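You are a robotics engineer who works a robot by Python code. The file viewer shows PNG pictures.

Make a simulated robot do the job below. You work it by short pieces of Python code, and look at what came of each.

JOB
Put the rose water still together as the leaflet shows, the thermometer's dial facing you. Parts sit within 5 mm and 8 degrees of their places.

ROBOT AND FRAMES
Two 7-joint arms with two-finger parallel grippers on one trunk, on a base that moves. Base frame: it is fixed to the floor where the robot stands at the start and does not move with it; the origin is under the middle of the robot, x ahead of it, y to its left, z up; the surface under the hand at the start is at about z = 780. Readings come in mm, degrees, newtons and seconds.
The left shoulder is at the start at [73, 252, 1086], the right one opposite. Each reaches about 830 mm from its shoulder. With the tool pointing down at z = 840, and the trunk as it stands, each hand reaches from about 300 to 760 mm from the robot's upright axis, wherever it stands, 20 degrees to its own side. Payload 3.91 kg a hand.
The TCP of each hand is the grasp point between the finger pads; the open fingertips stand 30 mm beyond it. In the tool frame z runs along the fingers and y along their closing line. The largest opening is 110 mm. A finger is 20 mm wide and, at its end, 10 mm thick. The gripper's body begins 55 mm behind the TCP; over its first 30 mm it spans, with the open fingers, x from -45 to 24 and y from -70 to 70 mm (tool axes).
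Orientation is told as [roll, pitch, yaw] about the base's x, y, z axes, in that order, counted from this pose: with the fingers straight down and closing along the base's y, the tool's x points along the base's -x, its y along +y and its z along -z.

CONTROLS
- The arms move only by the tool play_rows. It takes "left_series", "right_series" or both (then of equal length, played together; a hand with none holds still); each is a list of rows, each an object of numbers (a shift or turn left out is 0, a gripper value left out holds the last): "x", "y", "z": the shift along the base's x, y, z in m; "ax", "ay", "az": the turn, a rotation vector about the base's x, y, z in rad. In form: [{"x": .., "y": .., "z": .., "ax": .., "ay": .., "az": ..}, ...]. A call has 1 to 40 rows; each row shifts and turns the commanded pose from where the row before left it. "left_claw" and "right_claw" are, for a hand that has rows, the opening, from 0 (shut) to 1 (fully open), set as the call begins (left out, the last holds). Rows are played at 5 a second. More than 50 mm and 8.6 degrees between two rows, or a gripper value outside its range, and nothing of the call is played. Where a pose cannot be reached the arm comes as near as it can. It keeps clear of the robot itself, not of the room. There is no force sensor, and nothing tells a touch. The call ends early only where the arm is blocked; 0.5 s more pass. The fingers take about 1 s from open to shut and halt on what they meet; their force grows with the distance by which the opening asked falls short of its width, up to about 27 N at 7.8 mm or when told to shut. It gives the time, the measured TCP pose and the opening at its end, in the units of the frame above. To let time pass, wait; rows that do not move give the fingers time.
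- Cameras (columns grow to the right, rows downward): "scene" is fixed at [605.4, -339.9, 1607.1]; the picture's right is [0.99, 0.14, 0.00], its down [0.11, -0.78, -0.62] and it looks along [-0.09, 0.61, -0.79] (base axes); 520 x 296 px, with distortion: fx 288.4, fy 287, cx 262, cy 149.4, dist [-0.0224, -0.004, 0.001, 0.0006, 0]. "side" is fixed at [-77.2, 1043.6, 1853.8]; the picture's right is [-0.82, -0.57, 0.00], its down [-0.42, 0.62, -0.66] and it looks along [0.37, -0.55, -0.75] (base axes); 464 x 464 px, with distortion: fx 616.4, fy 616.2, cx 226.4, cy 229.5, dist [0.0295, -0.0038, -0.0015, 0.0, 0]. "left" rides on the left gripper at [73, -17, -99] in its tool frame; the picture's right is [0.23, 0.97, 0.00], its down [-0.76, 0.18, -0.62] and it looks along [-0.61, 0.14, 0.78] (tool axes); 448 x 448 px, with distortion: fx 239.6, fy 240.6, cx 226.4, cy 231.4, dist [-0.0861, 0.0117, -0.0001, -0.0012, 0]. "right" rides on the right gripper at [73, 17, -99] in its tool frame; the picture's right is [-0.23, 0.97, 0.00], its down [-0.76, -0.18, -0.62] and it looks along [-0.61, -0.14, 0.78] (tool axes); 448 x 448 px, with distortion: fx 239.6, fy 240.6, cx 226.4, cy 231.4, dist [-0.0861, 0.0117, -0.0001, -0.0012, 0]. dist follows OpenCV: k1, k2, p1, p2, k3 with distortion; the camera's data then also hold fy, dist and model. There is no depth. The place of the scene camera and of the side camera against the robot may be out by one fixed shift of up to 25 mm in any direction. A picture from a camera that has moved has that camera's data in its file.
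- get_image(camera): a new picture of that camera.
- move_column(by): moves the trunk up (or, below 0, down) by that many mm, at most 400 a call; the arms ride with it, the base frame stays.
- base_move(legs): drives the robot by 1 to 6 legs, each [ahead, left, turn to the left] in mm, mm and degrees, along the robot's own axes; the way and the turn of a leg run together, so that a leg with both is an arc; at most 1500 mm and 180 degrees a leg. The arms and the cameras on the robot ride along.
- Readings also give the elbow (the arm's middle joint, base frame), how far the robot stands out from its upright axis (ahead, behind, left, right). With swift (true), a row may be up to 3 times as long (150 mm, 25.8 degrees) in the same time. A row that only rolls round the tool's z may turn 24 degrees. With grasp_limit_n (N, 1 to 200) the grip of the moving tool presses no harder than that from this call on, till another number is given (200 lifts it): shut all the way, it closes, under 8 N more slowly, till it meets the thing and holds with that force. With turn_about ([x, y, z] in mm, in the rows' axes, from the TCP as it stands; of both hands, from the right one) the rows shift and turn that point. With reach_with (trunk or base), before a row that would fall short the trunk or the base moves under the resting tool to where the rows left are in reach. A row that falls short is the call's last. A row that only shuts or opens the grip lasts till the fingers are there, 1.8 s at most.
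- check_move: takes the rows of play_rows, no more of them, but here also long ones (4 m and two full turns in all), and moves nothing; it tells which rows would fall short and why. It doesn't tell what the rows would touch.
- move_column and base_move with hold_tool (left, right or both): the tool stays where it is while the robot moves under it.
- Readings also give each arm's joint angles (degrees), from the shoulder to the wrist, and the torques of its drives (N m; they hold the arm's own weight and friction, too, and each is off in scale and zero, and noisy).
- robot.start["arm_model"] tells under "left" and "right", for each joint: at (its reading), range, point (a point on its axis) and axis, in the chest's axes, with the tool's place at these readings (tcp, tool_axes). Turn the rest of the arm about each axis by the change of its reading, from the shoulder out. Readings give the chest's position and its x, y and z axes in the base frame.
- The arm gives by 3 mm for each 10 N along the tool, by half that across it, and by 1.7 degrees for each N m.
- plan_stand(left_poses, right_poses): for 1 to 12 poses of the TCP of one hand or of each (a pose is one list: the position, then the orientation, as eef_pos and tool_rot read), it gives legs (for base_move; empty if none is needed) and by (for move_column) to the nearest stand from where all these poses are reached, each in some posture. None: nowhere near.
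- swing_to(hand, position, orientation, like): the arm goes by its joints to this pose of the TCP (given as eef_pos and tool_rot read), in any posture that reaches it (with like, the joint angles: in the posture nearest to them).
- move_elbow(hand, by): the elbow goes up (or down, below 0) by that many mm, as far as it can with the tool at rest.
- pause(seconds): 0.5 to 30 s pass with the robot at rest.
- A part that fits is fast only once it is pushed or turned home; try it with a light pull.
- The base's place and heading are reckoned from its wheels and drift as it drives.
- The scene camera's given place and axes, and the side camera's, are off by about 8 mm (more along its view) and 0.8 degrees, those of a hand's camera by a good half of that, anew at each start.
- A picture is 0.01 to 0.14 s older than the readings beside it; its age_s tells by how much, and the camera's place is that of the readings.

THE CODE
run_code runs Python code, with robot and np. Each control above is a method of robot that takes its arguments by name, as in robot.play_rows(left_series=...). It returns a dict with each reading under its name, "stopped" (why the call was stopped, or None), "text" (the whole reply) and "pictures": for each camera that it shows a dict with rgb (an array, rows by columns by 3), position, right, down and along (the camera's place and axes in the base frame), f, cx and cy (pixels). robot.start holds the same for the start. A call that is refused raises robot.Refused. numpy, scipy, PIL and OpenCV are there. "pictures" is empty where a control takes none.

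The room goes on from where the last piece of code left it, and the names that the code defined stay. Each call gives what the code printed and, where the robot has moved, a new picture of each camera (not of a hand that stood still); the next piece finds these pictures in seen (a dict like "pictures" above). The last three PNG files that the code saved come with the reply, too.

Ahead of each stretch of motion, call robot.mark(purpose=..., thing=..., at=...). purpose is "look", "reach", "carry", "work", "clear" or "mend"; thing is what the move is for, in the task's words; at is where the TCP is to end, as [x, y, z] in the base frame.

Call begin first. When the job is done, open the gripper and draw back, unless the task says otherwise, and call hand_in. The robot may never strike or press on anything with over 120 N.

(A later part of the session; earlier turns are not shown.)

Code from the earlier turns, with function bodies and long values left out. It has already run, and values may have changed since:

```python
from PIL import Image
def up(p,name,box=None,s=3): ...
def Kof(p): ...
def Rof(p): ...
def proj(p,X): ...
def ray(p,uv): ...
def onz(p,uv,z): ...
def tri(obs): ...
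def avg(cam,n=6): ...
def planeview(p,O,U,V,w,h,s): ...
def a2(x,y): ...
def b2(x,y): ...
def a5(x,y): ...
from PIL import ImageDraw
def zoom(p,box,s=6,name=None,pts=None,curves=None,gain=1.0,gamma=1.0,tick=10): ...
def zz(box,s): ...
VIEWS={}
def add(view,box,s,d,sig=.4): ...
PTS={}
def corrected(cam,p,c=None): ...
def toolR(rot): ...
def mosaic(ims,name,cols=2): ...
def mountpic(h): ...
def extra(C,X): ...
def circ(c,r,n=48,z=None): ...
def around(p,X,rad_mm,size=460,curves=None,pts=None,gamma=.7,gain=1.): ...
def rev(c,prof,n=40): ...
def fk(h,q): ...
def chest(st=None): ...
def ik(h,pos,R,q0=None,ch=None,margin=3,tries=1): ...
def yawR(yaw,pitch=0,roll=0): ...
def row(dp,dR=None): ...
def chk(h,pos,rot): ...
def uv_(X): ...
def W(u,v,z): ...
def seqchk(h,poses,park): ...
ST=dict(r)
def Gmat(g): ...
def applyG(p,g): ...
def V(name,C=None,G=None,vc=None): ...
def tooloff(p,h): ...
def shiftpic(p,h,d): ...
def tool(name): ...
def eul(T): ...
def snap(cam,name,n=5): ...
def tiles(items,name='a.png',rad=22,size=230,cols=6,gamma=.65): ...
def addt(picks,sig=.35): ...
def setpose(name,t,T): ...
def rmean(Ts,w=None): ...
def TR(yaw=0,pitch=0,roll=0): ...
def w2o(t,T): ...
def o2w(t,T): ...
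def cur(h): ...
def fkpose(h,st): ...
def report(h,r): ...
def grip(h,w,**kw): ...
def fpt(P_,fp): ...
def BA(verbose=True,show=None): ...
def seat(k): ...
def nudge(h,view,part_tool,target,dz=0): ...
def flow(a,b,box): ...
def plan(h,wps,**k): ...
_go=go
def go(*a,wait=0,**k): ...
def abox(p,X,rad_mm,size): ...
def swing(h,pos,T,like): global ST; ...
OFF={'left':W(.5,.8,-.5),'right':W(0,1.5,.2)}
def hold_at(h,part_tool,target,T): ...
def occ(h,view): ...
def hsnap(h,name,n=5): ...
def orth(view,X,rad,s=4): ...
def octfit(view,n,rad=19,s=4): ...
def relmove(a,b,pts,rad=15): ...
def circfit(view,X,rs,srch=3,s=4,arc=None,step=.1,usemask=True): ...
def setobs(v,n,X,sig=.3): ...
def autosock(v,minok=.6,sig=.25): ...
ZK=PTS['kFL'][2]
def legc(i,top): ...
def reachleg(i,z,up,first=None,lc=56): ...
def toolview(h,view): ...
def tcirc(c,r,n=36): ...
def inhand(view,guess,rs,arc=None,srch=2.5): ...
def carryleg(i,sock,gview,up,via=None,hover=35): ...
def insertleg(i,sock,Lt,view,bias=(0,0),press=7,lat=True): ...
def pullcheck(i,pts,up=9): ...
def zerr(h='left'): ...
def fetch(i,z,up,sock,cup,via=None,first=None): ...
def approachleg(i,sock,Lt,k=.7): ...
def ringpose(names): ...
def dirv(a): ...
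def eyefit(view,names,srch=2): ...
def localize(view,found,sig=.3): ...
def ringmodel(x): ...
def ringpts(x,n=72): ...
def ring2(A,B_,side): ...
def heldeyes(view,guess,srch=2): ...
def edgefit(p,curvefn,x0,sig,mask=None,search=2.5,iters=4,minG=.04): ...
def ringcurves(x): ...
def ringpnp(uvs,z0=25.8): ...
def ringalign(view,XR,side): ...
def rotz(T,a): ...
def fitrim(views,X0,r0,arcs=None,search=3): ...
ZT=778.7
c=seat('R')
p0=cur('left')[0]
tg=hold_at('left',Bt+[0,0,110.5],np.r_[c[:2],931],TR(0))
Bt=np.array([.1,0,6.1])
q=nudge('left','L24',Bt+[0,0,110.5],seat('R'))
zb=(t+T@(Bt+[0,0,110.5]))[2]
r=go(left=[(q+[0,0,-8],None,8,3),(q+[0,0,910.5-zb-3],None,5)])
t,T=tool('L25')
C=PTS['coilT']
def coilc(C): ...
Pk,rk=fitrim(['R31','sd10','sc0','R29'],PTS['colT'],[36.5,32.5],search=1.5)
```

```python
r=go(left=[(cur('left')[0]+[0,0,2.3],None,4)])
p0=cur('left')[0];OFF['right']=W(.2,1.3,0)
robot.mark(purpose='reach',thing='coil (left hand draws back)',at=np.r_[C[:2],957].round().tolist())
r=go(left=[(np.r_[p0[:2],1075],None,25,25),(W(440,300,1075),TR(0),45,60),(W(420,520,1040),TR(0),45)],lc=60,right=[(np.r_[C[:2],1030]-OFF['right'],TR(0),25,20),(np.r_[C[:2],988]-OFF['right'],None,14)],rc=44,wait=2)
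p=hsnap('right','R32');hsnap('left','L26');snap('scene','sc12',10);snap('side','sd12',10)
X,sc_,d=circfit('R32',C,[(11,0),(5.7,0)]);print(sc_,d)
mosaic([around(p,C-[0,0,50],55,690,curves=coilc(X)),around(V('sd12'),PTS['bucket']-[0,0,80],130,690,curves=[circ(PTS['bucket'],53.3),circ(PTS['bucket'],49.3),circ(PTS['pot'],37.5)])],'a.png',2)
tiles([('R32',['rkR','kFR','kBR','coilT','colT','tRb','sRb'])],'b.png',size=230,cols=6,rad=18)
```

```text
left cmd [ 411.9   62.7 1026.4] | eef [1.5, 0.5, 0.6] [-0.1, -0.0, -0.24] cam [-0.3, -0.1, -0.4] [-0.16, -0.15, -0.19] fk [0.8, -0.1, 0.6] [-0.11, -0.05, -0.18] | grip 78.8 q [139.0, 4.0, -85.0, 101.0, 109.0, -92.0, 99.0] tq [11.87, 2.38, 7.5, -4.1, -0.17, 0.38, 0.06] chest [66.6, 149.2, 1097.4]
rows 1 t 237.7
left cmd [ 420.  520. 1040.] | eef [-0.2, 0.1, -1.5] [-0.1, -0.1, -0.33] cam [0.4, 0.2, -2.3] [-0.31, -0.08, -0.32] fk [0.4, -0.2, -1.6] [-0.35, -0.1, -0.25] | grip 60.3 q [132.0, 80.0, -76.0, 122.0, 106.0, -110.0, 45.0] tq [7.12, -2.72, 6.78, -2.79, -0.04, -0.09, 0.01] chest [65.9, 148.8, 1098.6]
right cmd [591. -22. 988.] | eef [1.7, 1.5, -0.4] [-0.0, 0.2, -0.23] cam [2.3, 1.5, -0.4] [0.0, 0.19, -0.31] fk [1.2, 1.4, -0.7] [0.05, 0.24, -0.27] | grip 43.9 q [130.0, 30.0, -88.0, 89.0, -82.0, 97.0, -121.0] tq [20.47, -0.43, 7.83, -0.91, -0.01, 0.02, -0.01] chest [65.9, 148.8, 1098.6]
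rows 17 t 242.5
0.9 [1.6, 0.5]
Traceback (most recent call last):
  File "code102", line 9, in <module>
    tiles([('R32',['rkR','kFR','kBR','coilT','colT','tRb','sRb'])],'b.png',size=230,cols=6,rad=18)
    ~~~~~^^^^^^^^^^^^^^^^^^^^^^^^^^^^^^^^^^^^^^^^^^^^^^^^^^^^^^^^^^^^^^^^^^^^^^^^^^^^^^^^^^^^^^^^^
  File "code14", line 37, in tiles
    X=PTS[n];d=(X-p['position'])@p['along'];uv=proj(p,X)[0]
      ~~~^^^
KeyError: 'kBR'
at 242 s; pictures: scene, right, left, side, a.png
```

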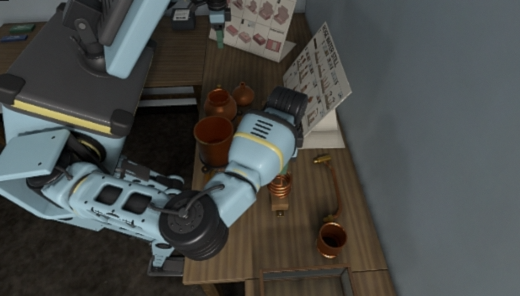

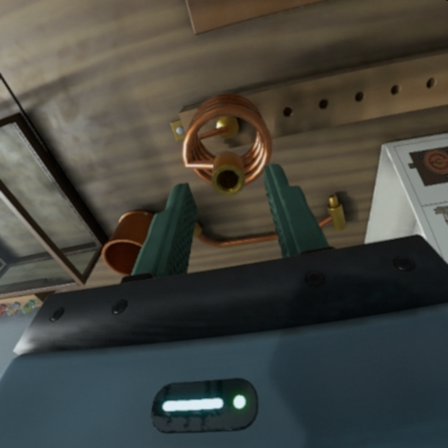

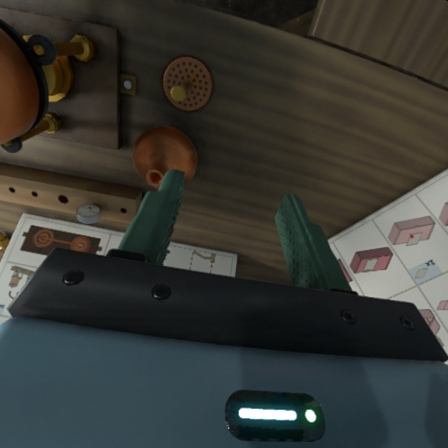

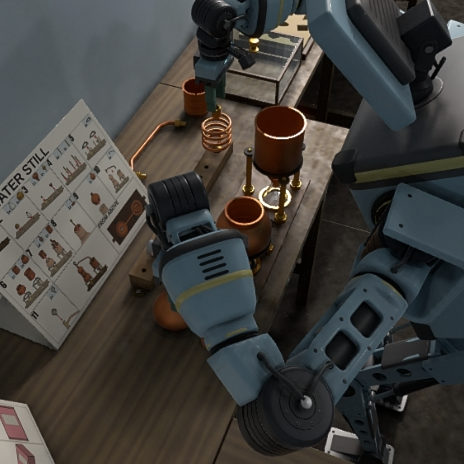

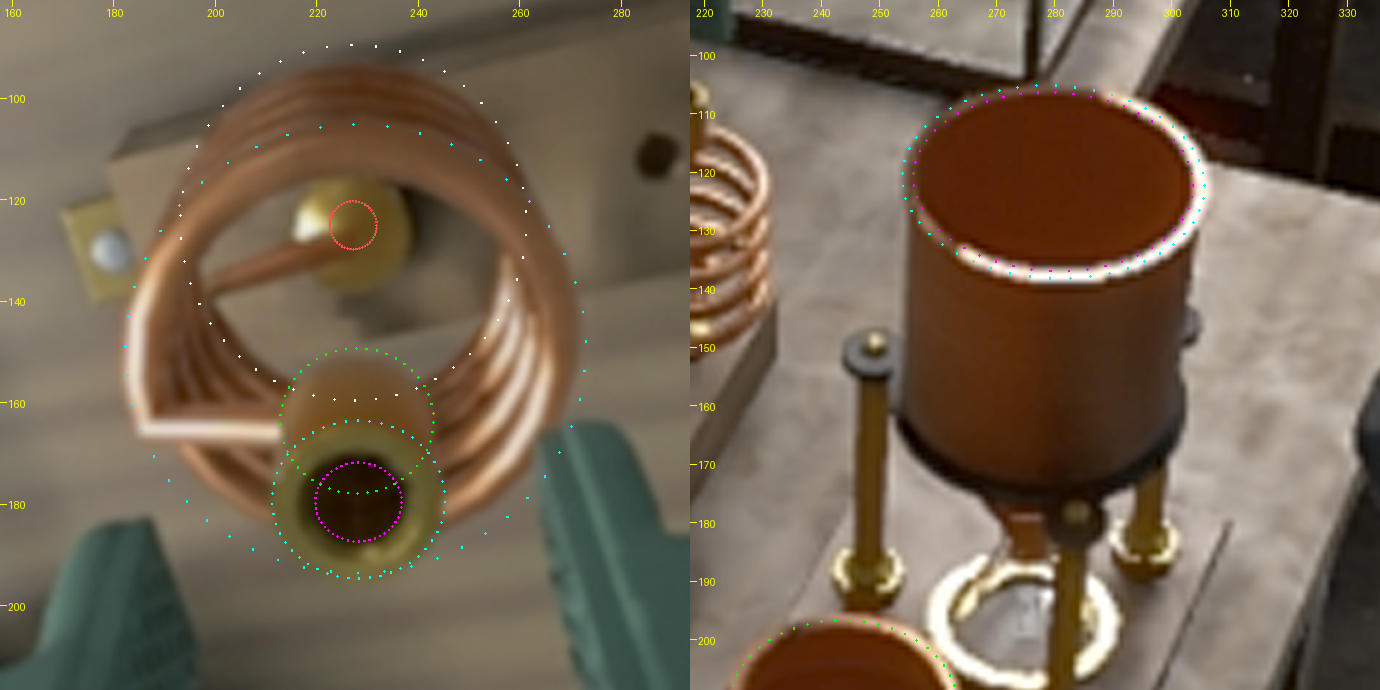

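```python
import inspect
print(list(VIEWS.keys()))
zoom(V('R32'),(0,0,448,448),2.2,name='a.png',gamma=.7,tick=50)
```

```text
['sc0', 'sd0', 'L0', 'R0', 'R1', 'L1', 'sd1', 'sc1', 'R2', 'R3', 'R4', 'R5', 'R6', 'R7', 'R8', 'R9', 'R10', 'R11', 'sc2', 'sd2', 'L2', 'sd3', 'L3', 'L4', 'L5', 'sc3', 'L6', 'L7', 'L8', 'L9', 'L10', 'sc4', 'L11', 'L12', 'sc5', 'sd5', 'L13', 'sc6', 'sd6', 'L14', 'Lr1', 'Lg1', 'Lh1', 'Li1', 'sc7', 'Lp1', 'Lq1', 'Lr2', 'Lg2', 'Lh2', 'Lp2', 'Lq2', 'Lr3', 'Lg3', 'Lh3', 'Li3', 'Lp3', 'Lq3', 'Lr4', 'Lg4', 'Lh4', 'Lp4', 'Lq4', 'Lr5', 'Lg5', 'Lh5', 'Lp5', 'Lq5', 'Lr6', 'Lg6', 'Lh6', 'Lp6', 'Lq6', 'R12', 'R13', 'L15', 'R14', 'R15', 'R16', 'sd8', 'R17', 'R18', 'R19', 'R20', 'R21', 'R22', 'R23', 'R24', 'R25', 'R26', 'R27', 'sc9', 'sd9', 'R28', 'R29', 'R30', 'L16', 'R31', 'sc10', 'sd10', 'L17', 'L18', 'sd11', 'L19', 'L20', 'L21', 'L22', 'L23', 'L24', 'L25', 'R32', 'L26', 'sc12', 'sd12']
at 242 s; pictures: a.png
```

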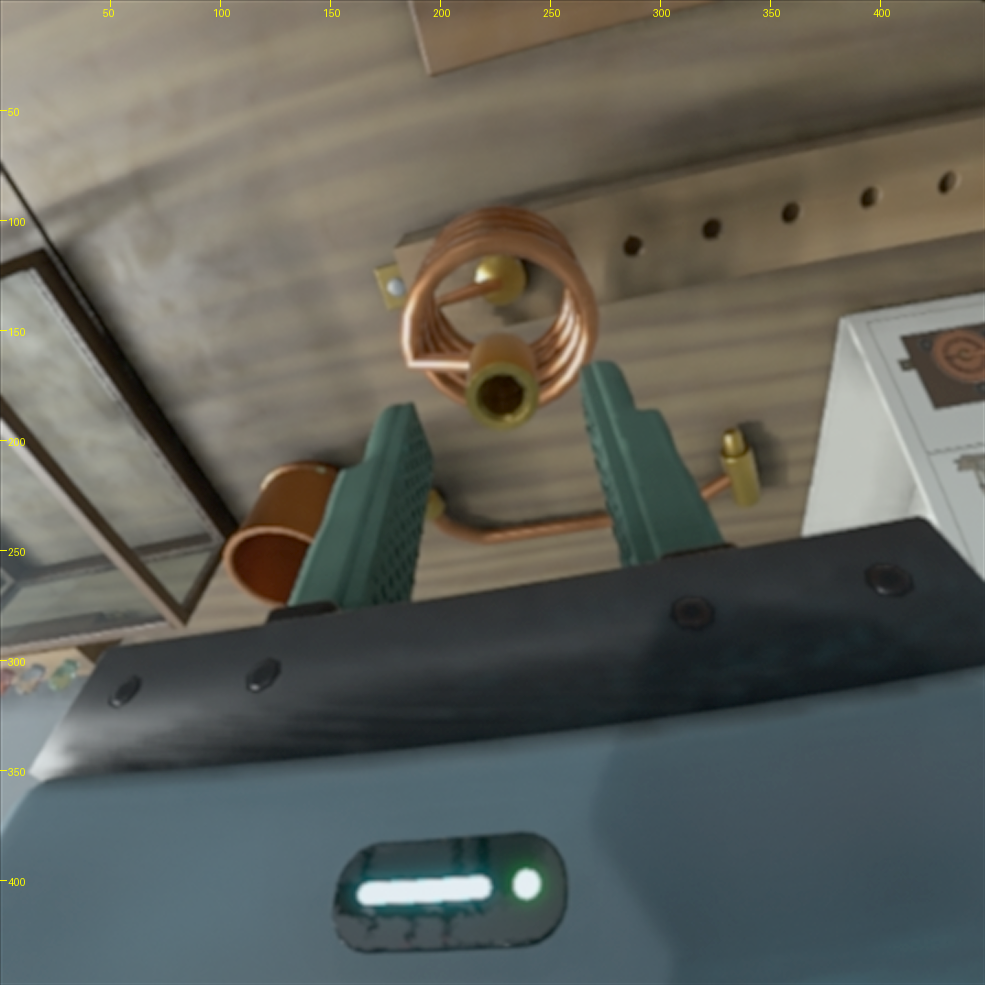

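```python
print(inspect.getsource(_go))
ims=[Image.fromarray(VIEWS[n][1]['rgb'].astype(np.uint8)).resize((330,330)) for n in ['R1','R2','R3','R4','R5','R6','R7','R8','R9','R10','R11','L1']]
for I,n in zip(ims,['R1','R2','R3','R4','R5','R6','R7','R8','R9','R10','R11','L1']): ImageDraw.Draw(I).text((3,3),n,fill=(0,255,255))
mosaic(ims,'a.png',4)
import os;print([f for f in os.listdir('.') if f.endswith('png')])
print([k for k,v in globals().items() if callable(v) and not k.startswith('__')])
```

```text
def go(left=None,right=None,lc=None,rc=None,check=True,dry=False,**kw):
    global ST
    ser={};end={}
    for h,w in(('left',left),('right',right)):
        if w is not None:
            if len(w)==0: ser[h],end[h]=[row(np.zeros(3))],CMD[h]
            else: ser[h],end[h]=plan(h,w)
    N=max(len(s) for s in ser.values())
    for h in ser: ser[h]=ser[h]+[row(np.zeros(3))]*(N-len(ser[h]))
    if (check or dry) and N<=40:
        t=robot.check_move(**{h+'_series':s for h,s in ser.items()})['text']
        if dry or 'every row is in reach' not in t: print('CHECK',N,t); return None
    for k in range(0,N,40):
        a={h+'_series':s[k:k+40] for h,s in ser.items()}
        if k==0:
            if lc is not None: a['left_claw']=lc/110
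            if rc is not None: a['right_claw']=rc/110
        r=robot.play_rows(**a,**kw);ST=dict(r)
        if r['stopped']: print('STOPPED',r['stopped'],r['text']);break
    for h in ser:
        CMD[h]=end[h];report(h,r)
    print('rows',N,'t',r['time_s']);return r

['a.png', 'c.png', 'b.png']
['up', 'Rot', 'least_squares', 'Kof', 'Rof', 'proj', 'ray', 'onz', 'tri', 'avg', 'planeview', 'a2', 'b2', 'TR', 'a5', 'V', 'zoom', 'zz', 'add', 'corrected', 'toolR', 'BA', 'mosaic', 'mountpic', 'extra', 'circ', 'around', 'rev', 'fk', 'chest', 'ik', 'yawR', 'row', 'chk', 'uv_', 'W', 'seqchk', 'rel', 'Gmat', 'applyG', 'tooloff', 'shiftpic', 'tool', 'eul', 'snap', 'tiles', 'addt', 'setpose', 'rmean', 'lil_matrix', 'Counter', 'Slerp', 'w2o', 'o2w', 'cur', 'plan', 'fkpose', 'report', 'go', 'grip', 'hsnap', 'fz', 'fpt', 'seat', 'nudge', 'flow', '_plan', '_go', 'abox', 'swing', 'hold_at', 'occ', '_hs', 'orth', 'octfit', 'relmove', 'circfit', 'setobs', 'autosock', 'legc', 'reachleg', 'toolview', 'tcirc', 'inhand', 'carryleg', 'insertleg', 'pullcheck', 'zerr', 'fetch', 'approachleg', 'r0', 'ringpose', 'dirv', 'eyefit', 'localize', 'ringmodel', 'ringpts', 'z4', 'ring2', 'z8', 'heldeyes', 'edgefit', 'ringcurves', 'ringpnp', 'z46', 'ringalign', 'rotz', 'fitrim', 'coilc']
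at 242 s; pictures: a.png
```

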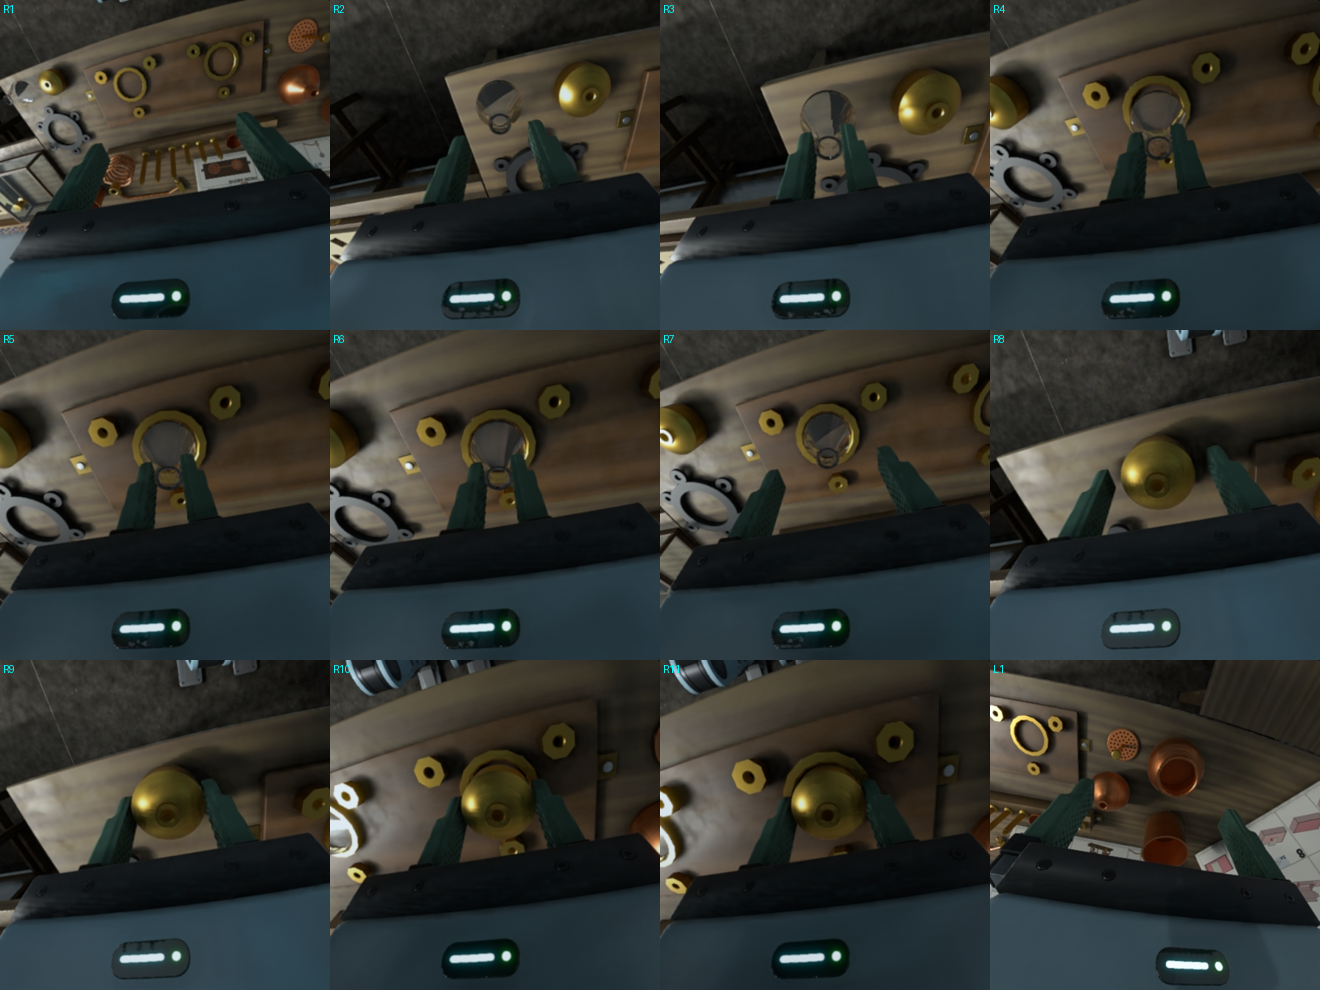

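```python
zoom(V('sc12'),(0,0,520,296),2.8,name='a.png',gamma=.8,tick=20)
zoom(V('sd12'),(0,0,464,464),2.4,name='b.png',gamma=.8,tick=20)
```

```text
at 242 s; pictures: a.png, b.png
```

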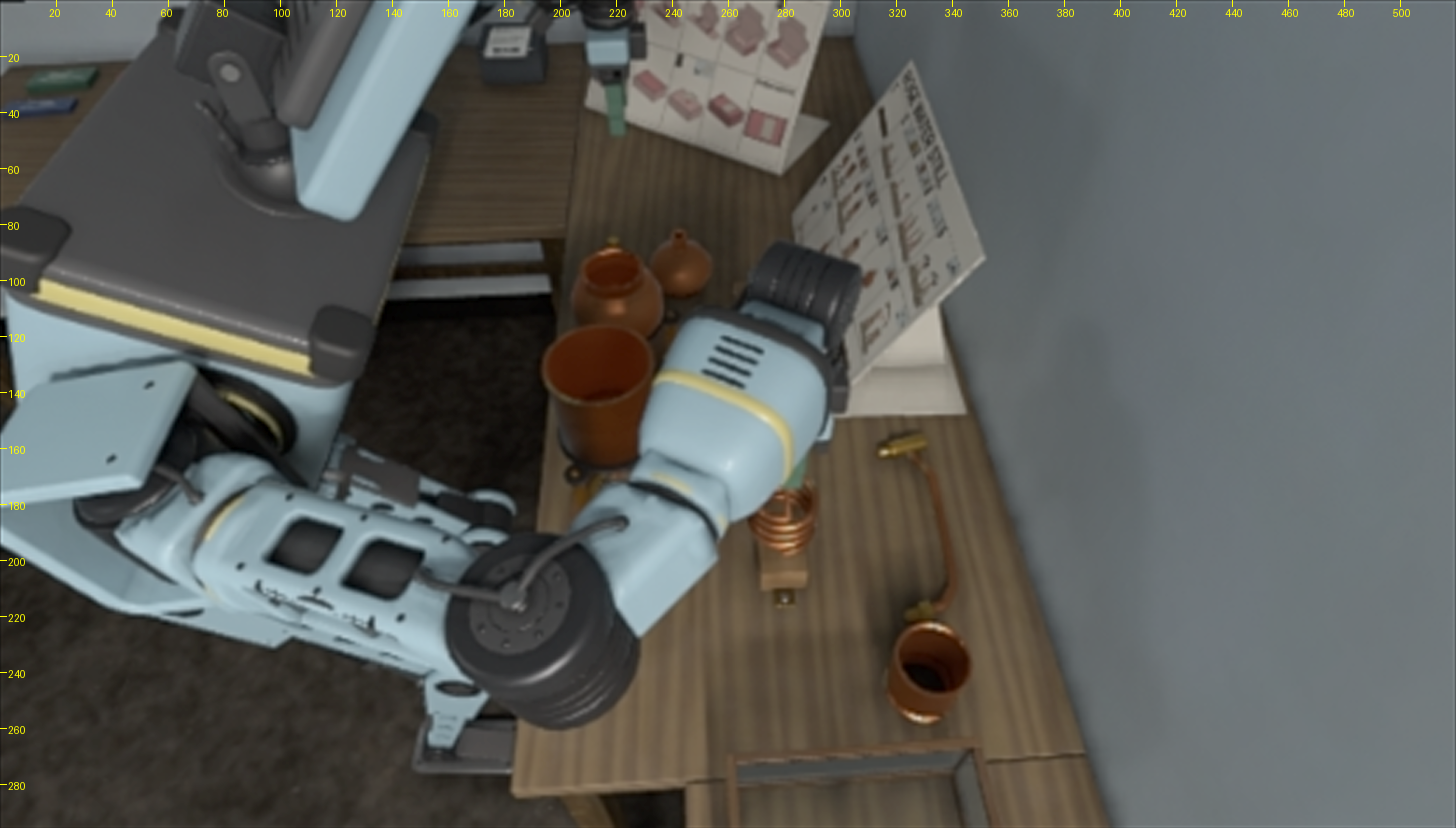

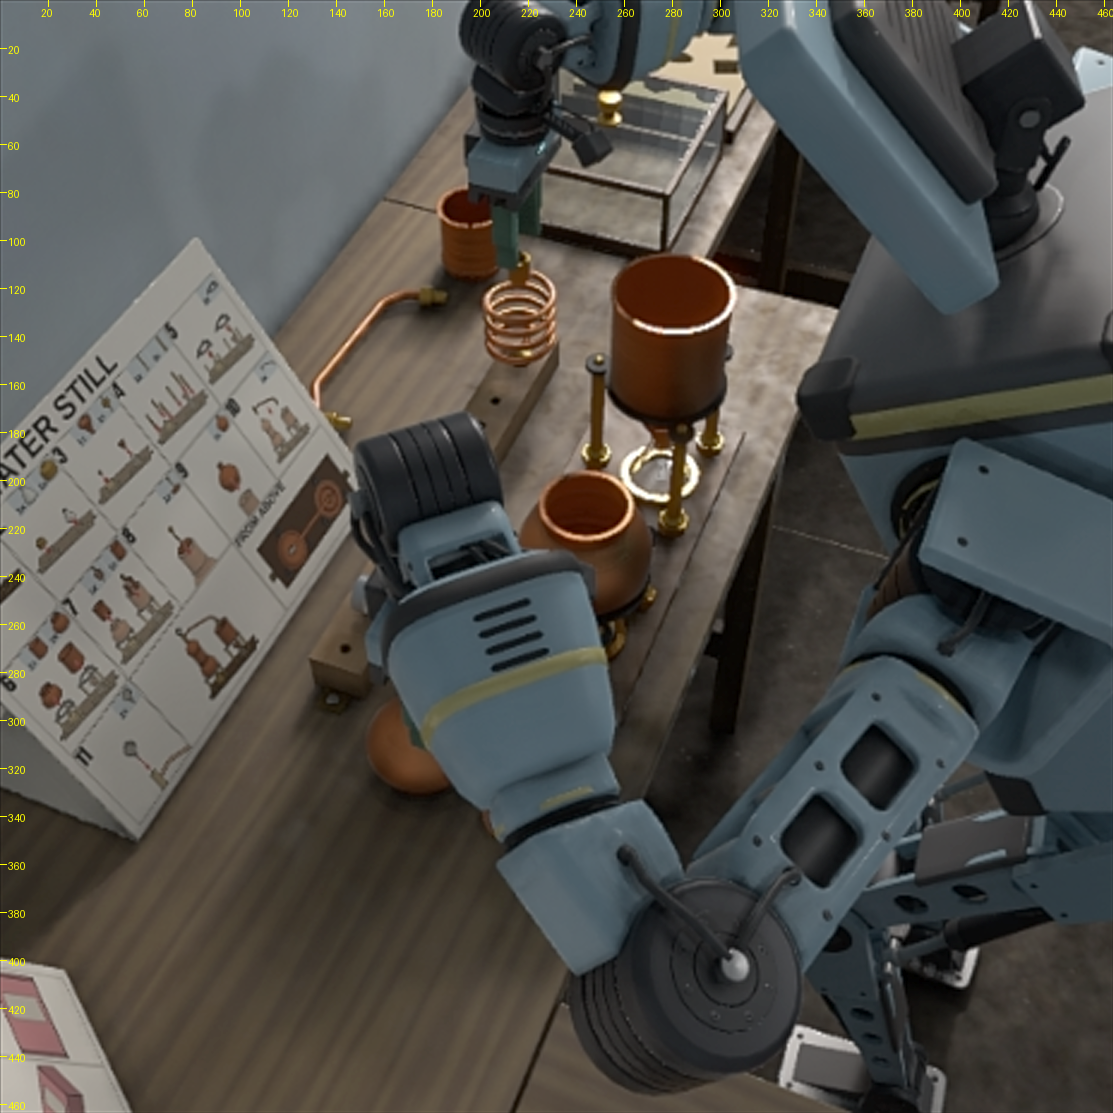

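```python
print(uv_(X),uv_(C))
P=nudge('right','R32',[0,0,41],X);P[2]=956.5
print(uv_(P))
robot.mark(purpose='reach',thing='coil',at=w2o(P,TR(0))[0].tolist())
r=go(right=[(P,TR(0),14)])
hsnap('right','R33')
t,T=tool('R33');print(uv_(t), T.T@(X-t))
mosaic([around(V('R33'),X,60,700,curves=coilc(X))],'a.png',1)
```

```text
[592.8 -20.2 946.7] [591.2 -20.7 946.7]
correction [-0.1  0.3  0. ]
[590.9 -21.6 956.5]
right cmd [590.9 -21.6 956.5] | eef [0.8, 1.9, 1.8] [-0.1, 0.2, -0.33] cam [0.2, 1.1, 1.1] [-0.14, 0.26, -0.18] fk [1.0, 1.4, 0.3] [-0.08, 0.24, -0.24] | grip 43.9 q [127.0, 30.0, -89.0, 90.0, -84.0, 94.0, -120.0] tq [20.46, 0.45, 8.17, -0.54, -0.07, -0.07, 0.0] chest [66.0, 148.7, 1098.6]
rows 4 t 243.5
[591.5 -20.2 958. ] [-1.4  0.  11.3]
at 244 s; pictures: scene, right, side, a.png
```

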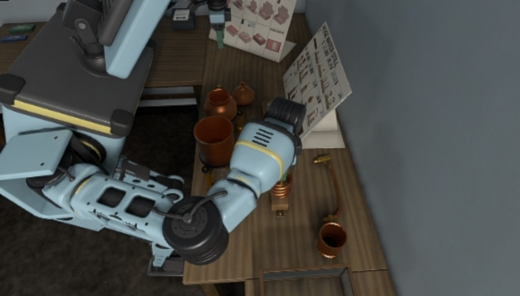

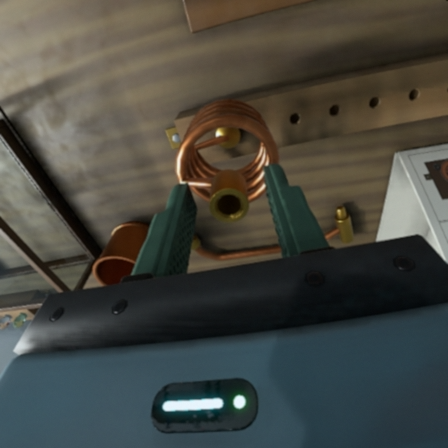

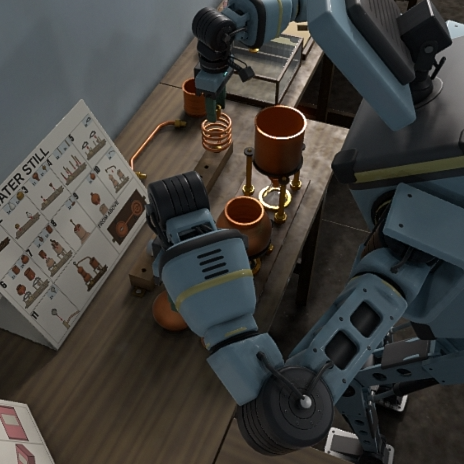

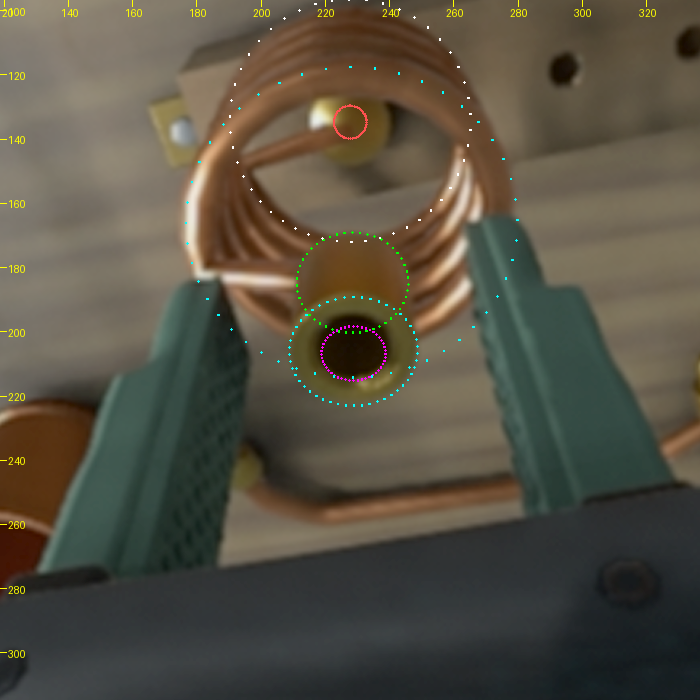

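```python
grip('right',0)
hsnap('right','R34')
p0=cur('right')[0]
robot.mark(purpose='carry',thing='coil',at=w2o(W(412.4,62.8,1062),TR(0))[0].tolist())
r=go(right=[(p0+[0,0,35],TR(0),14,0),(p0+[0,0,110],TR(0),35)])
hsnap('right','R35');snap('side','sd13');snap('scene','sc13')
t,T=tool('R35')
Xc=t+T@np.array([-1.4,0,11.3])
mosaic([around(V('R34'),X,60,500),around(V('R35'),Xc,60,500),around(V('sd13'),Xc-[0,0,90],110,500),around(V('sc13'),Xc-[0,0,90],110,500)],'a.png',2)
```

```text
right cmd [590.9 -21.6 956.5] | eef [0.8, 1.8, 1.9] [-0.1, 0.2, -0.23] cam [0.2, 1.0, 1.3] [-0.15, 0.23, -0.17] fk [1.2, 0.6, 0.3] [-0.07, 0.24, -0.34] | grip 21.5 q [127.0, 31.0, -89.0, 90.0, -84.0, 94.0, -120.0] tq [20.1, 0.07, 7.78, -0.9, -0.04, 0.02, -0.04] chest [66.0, 148.7, 1098.6]
rows 1 t 244.3
right cmd [ 590.9  -21.6 1066.5] | eef [1.9, 1.6, -1.6] [-0.0, 0.3, -0.23] cam [1.5, 1.9, 0.2] [-0.12, 0.24, -0.21] fk [2.8, 0.5, -0.7] [-0.09, 0.35, -0.16] | grip 21.5 q [137.0, 28.0, -86.0, 83.0, -76.0, 103.0, -123.0] tq [21.16, 0.03, 7.66, -1.09, -0.09, 0.02, 0.03] chest [66.9, 148.8, 1101.1]
rows 7 t 246.2
at 246 s; pictures: scene, right, side, a.png
```

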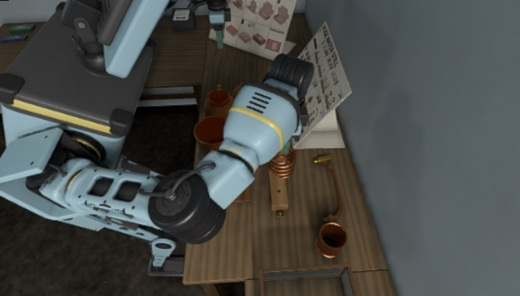

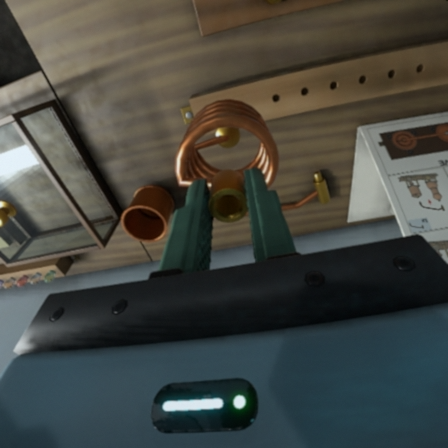

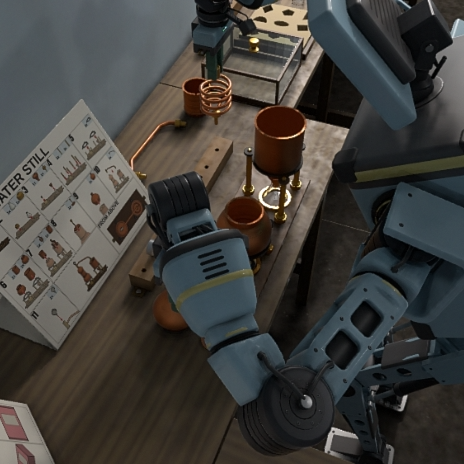

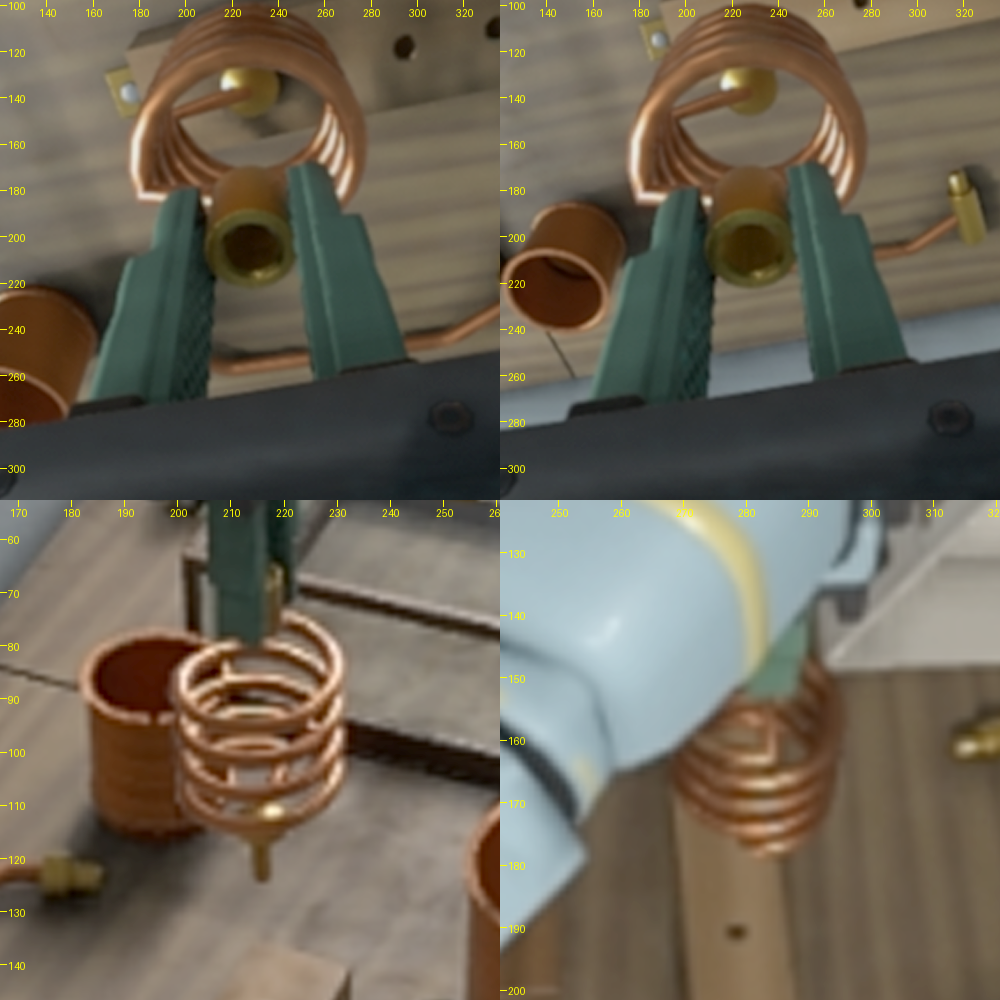

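```python
t,T=tool('R35')
for dz in range(130,181,5):
    print(dz,proj(V('sd13'),t+T@np.array([-1.4,0,dz]))[0].round(1))
top,s=inhand('R35',[-1.4,0,11.3],[(11,0),(7,0)]);print(top,s)
top4,s=inhand('R34',[-1.4,0,11.3],[(11,0),(7,0)]);print(top4,s)
for d in (134,138,142):
  for rr in (11,12,13):
    print(d,rr,inhand('R35',[-1.4,0,d],[(rr,0)],srch=4),inhand('R34',[-1.4,0,d],[(rr,0)],srch=4),inhand('R33',[-1.4,0,d],[(rr,0)],srch=4))
print(flow('R34','R35',(212,122,244,152)))
Hh=onz(V('R35'),np.array([[228,112.]]),816.3);print(uv_(Hh.reshape(-1)))
mosaic([around(V('R35'),t+T@np.array([-1.4,0,138]),25,500,curves=[circ(t+T@np.array([-1.4,0,138]),12)]),around(V('R35'),np.r_[X[:2],816.3],40,500,curves=[circ(np.r_[X[:2],816.3],5)]),around(V('sc13'),np.r_[X[:2],816.3],40,500,curves=[circ(np.r_[X[:2],816.3],5)]),around(V('sd13'),np.r_[X[:2],816.3],40,500,curves=[circ(np.r_[X[:2],816.3],5)])],'a.png',2)
```

```text
130 [214.9 110.7]
135 [214.9 112.4]
140 [215.  114.1]
145 [215.  115.8]
150 [215.1 117.5]
155 [215.2 119.2]
160 [215.2 120.9]
165 [215.3 122.6]
170 [215.3 124.2]
175 [215.4 125.9]
180 [215.4 127.5]
[-0.3 -0.7 11.3] 1.0
[-0.3 -0.6 11.3] 1.04
134 11 (array([ -0.5,  -0.3, 134. ]), 0.72) (array([ -1.2,  -1.2, 134. ]), 0.61) (array([ -0.5,  -0.9, 134. ]), 0.62)
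134 12 (array([ -0.2,   0.1, 134. ]), 0.72) (array([ -0.7,   0.3, 134. ]), 0.69) (array([ -0.7,   0.3, 134. ]), 0.71)
134 13 (array([  1.7,  -0.7, 134. ]), 0.55) (array([  0.2,   1.6, 134. ]), 0.62) (array([  0.2,   1.6, 134. ]), 0.64)
138 11 (array([ -1.8,  -0.7, 138. ]), 0.69) (array([ -2.6,  -1.7, 138. ]), 0.6) (array([ -1.3,  -1.2, 138. ]), 0.62)
138 12 (array([ -1.4,  -0.2, 138. ]), 0.73) (array([ -1.8,   0. , 138. ]), 0.68) (array([ -1.9,   0.1, 138. ]), 0.7)
138 13 (array([ -0.1,   0.8, 138. ]), 0.55) (array([ -3.3,  -0.1, 138. ]), 0.61) (array([ -1.2,   1.4, 138. ]), 0.62)
142 11 (array([ -3.8,  -1.1, 142. ]), 0.67) (array([ -3.8,  -2. , 142. ]), 0.59) (array([ -2.5,  -1.6, 142. ]), 0.61)
142 12 (array([ -2.8,  -0.6, 142. ]), 0.74) (array([ -3.1,  -0.2, 142. ]), 0.66) (array([ -3.1,  -0.2, 142. ]), 0.68)
142 13 (array([ -2.5,  -0.2, 142. ]), 0.58) (array([ -3.1,  -0.4, 142. ]), 0.61) (array([ -3.2,  -0.4, 142. ]), 0.63)
[-0.29, -0.12, 0.89]
[595.5 -19.1 816.3]
at 246 s; pictures: a.png
```

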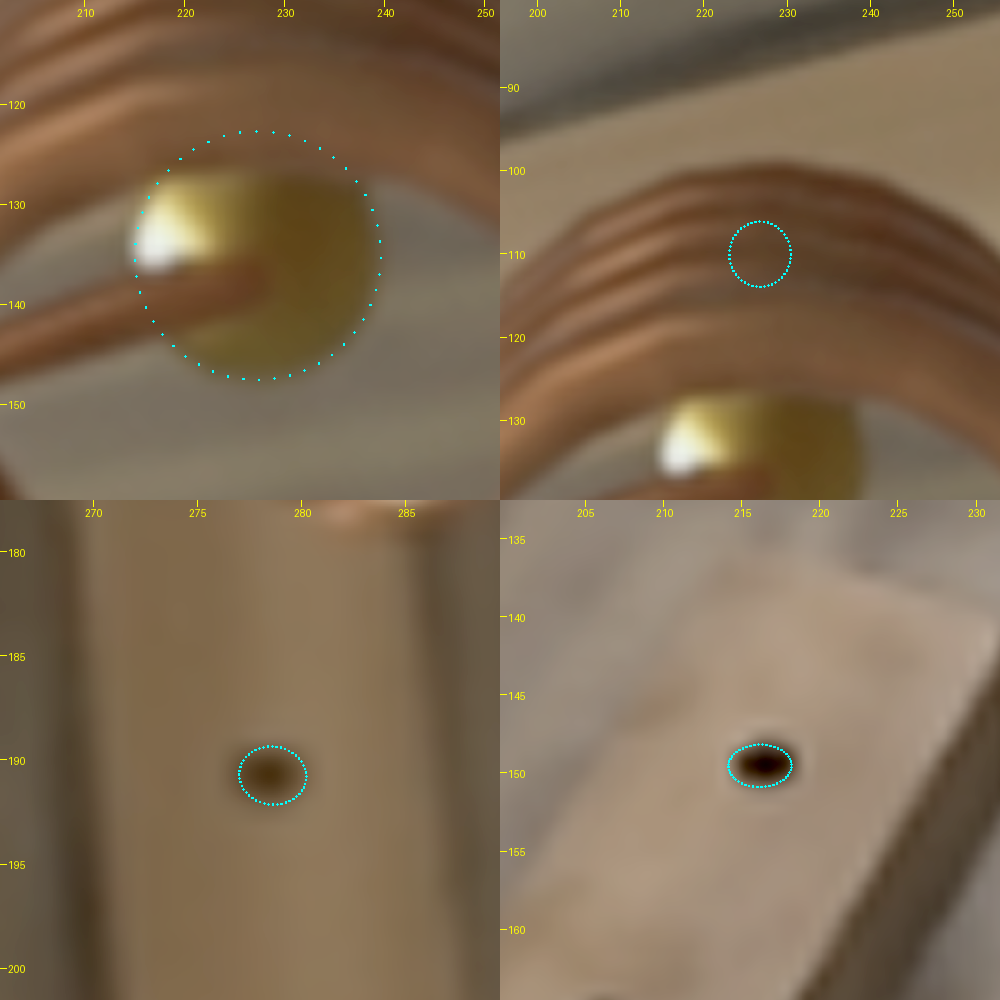

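```python
TIP=np.array([-.8,0,166.])
B=PTS['bucket'].copy();print(uv_(B),uv_(seat('R')))
H=hold_at('right',TIP,np.r_[B[:2],936],TR(0))
print(uv_(H))
r=go(right=[(W(512,16,1207),TR(0),45,45),(np.r_[H[:2],1207],TR(0),40,35),(H,TR(0),25)])
if r:
    hsnap('right','R36')
    t,T=tool('R36')
    mosaic([around(V('R36'),B,75,900,curves=[circ(B,49.3,90),circ(B,53.3,90),circ(np.r_[B[:2],920.5],5),circ(t+T@np.array([-1.4,-.2,138]),12)])],'a.png',1)
```

```text
[ 412.5   63.1 1020.2] [412.2  62.1 800.8]
[ 411.5   61.8 1102. ]
CHECK 13 right hand would fall short: row 8, 9 (row 8: the arm would meet the robot's body; short by 25.0 mm and 0.0 degrees; another posture of the arm reaches the last pose; with reach_with the robot looks for a place from which the rows are in reach)
at 246 s; pictures: scene, side
```

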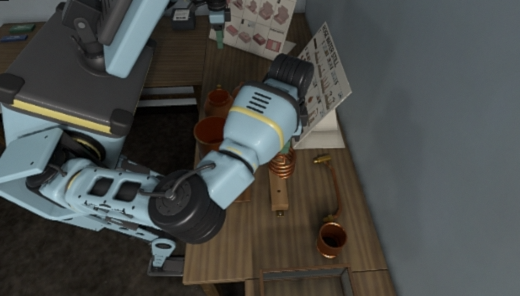

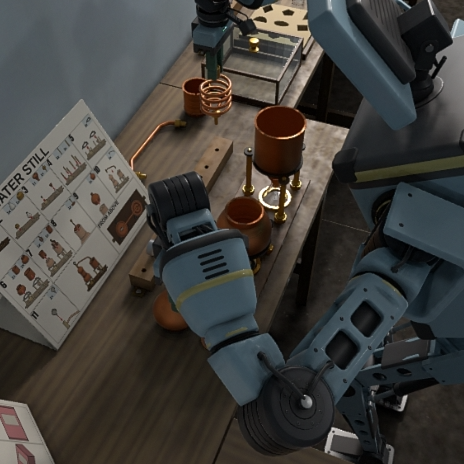

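```python
for du,z,pitch in [(0,1160,0),(0,1180,0),(15,1180,0),(25,1200,0),(35,1200,0),(10,1200,4),(20,1200,7),(0,1140,0)]:
    print(du,z,pitch,end=' ')
    go(right=[(W(512,16,z),TR(0,pitch),45,20),(W(411.5+du,61.8,z),TR(0,pitch),40,35)],dry=True)
print(ST['text'][:1500])
```

```text
0 1160 0 CHECK 9 every row is in reach
0 1180 0 CHECK 9 right hand would fall short: row 8, 9 (row 8: the arm would meet the robot's body; short by 16.0 mm and 0.0 degrees; the last pose is in reach with the trunk moved by 50.0 mm; with reach_with the robot looks for a place from which the rows are in reach)
15 1180 0 CHECK 9 right hand would fall short: row 9 (row 9: the arm would meet the robot's body; short by 3.0 mm and 0.0 degrees; the last pose is in reach with the trunk moved by 50.0 mm; with reach_with the robot looks for a place from which the rows are in reach)
25 1200 0 CHECK 9 right hand would fall short: row 9 (row 9: the arm would meet the robot's body; short by 5.0 mm and 0.0 degrees; the last pose is in reach with the trunk moved by 50.0 mm; with reach_with the robot looks for a place from which the rows are in reach)
35 1200 0 CHECK 9 every row is in reach
10 1200 4 CHECK 10 right hand would fall short: row 10 (row 10: the arm would meet the robot's body; short by 6.0 mm and 0.0 degrees; the last pose is in reach with the trunk moved by 50.0 mm; with reach_with the robot looks for a place from which the rows are in reach)
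20 1200 7 CHECK 9 every row is in reach
0 1140 0 CHECK 9 every row is in reach
time_s: 246.2
left_eef_pos: [293.5, 602.6, 1038.0]
left_tool_rot: [0.0, 0.0, 12.6]
left_grip_width: 60.3
left_joint angles: [132.0, 80.4, -75.9, 122.4, 106.1, -110.0, 45.4]
left_joint torques: [7.89, -1.75, 7.07, -2.6, 0.12, -0.07, 0.03]
left_elbow: [36.9, 732.4, 1117.3]
right_eef_pos: [582.8, 114.6, 1064.9]
right_tool_rot: [0.0, 0.3, 12.7]
right_grip_width: 21.5
right_joint angles: [137.0, 27.8, -86.4, 83.0, -76.3, 103.1, -123.0]
right_joint torques: [21.16, 0.03, 7.66, -1.09, -0.09, 0.02, 0.03]
right_elbow: [450.8, -154.5, 1181.0]
right joints allow a turn about the tool's z of: [310.0, -50.0]
trunk travel left (down, up): [-352.0, 162.0]
robot x, y, heading: [14.6, 136.1, 12.5]
stands out: [605.0, 305.0, 645.0, 450.0]
chest position: [66.9, 148.8, 1101.1]
chest axes: [[0.8417, 0.1871, -0.5065], [-0.217, 0.9762, 0.0], [0.4944, 0.1099, 0.8623]]
at 246 s; pictures: scene, side
```

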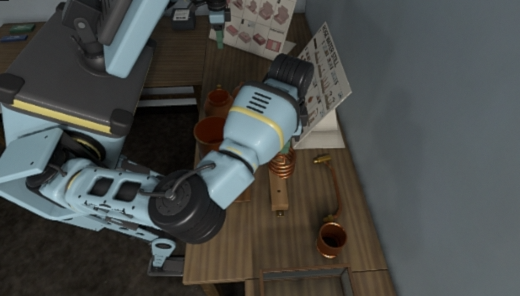

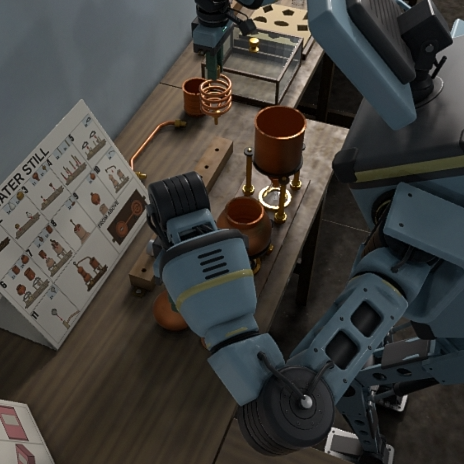

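```python
r=go(right=[(W(520,12,1203),TR(0),45,45),(W(449,58,1203),TR(0),30,12),(np.r_[H[:2],1160],TR(0),16,10),(H,TR(0),20)])
if r:
    hsnap('right','R36')
    t,T=tool('R36')
    mosaic([around(V('R36'),B,75,900,curves=[circ(B,49.3,90),circ(B,53.3,90),circ(np.r_[B[:2],920.5],5),circ(t+T@np.array([-1.4,-.2,138]),12)])],'a.png',1)
```

```text
CHECK 16 right hand would fall short: row 11, 12 (row 11: the arm would meet the robot's body; short by 11.0 mm and 0.0 degrees; another posture of the arm reaches the last pose; with reach_with the robot looks for a place from which the rows are in reach)
at 246 s; pictures: scene, side
```

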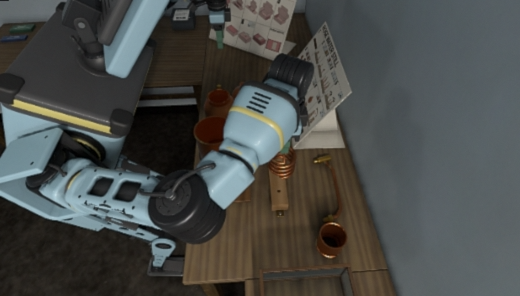

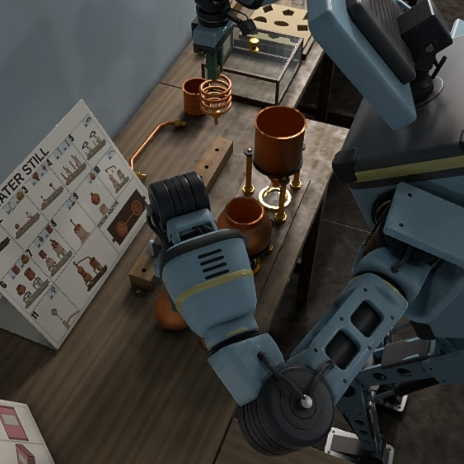

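```python
r=go(right=[(W(525,10,1200),TR(0,5),45,45),(W(441,59,1200),TR(0,9),32,15),(W(427.5,61.8,1160),TR(0,7),20,10),(W(414.5,61.8,1118),TR(0,2),20,10),(H,TR(0),14)])
if r:
    hsnap('right','R36')
    t,T=tool('R36')
    mosaic([around(V('R36'),B,75,900,curves=[circ(B,49.3,90),circ(B,53.3,90),circ(np.r_[B[:2],920.5],5),circ(t+T@np.array([-1.4,-.2,138]),12)])],'a.png',1)
```

```text
right cmd [ 411.5   61.8 1102. ] | eef [2.0, 1.4, -1.1] [0.0, -0.1, 0.07] cam [0.6, 2.8, 0.8] [0.06, -0.11, 0.05] fk [1.9, 1.1, -0.8] [-0.0, -0.13, -0.01] | grip 21.5 q [149.0, 25.0, -84.0, 112.0, -59.0, 97.0, -90.0] tq [15.8, 0.96, 6.8, -3.99, 0.03, 0.01, -0.05] chest [66.6, 149.7, 1096.6]
rows 14 t 249.2
at 249 s; pictures: scene, right, side, a.png
```

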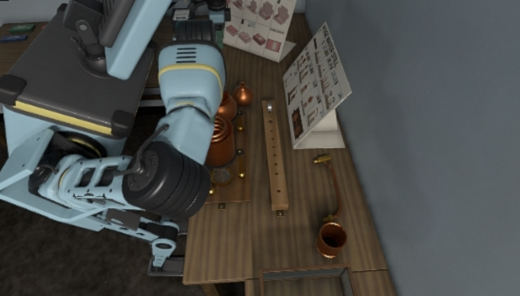

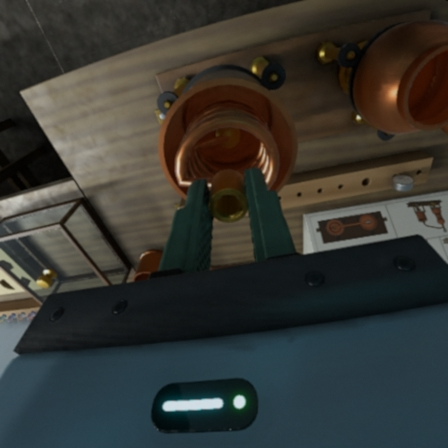

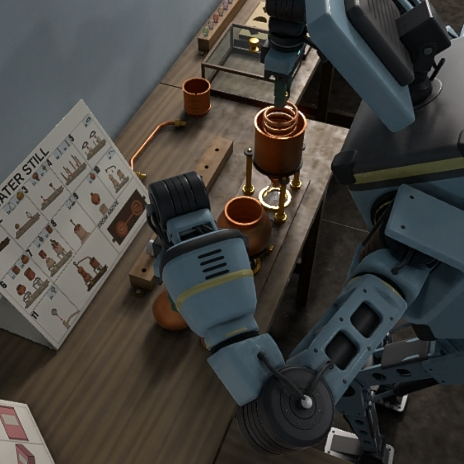

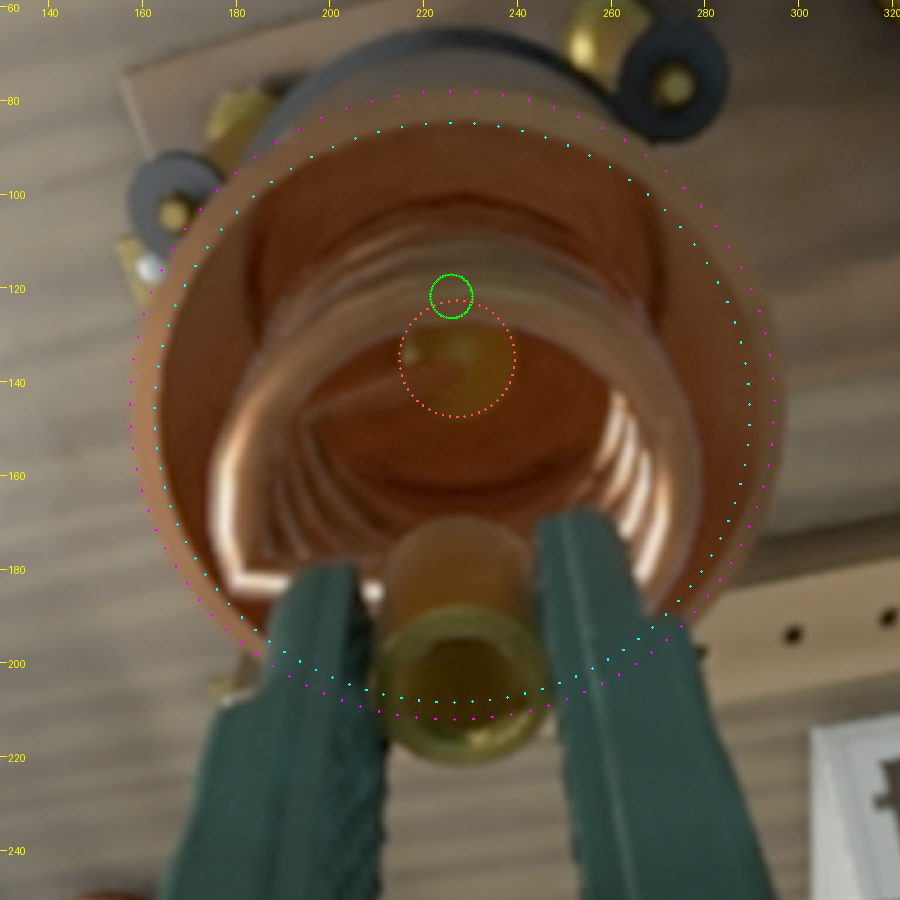

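```python
Xb,s,d=circfit('R36',B,[(49.3,1),(53.3,0)],arc=[(60,300)],srch=3);print(uv_(Xb),s,d)
Xb2,s,d=circfit('R36',B,[(49.3,1)],arc=[(60,300)],srch=3);print(uv_(Xb2),s,d)
for n in ['tRl','tRr','tLr','tLl']:
    print(n,circfit('R36',PTS[n],[(3.7,-1)],srch=3))
t,T=tool('R36');print('tip',uv_(t+T@TIP), flow('R35','R36',(212,190,244,222)),flow('R35','R36',(172,150,196,190)))
print(inhand('R36',[-1.4,0,138],[(12,-1)],srch=3,arc=[(-110,110)]),inhand('R35',[-1.4,0,138],[(12,0)],srch=3,arc=[(-110,110)]))
```

```text
[ 412.5   64.  1020.2] 0.8 [0.0, 0.9]
[ 412.6   64.  1020.2] 1.01 [0.1, 0.9]
tRl (array([343.6, 201.1, 923.5]), 1.14, [0.1, 1.3])
tRr (array([368.9,  88.8, 923.5]), 0.75, [0.1, 0.5])
tLr (array([321.8, 294.1, 882.9]), 0.99, [-0.5, 1.5])
tLl (array([300. , 404.7, 883.5]), 0.39, [2.4, -0.5])
tip [413.9  64.  935.9] [0.16, -0.18, 0.96] [0.11, 0.23, 0.92]
(array([ -2. ,   0.2, 138. ]), 0.48) (array([ -1.1,  -0.2, 138. ]), 0.81)
at 249 s; pictures: none, as the robot has not moved
```

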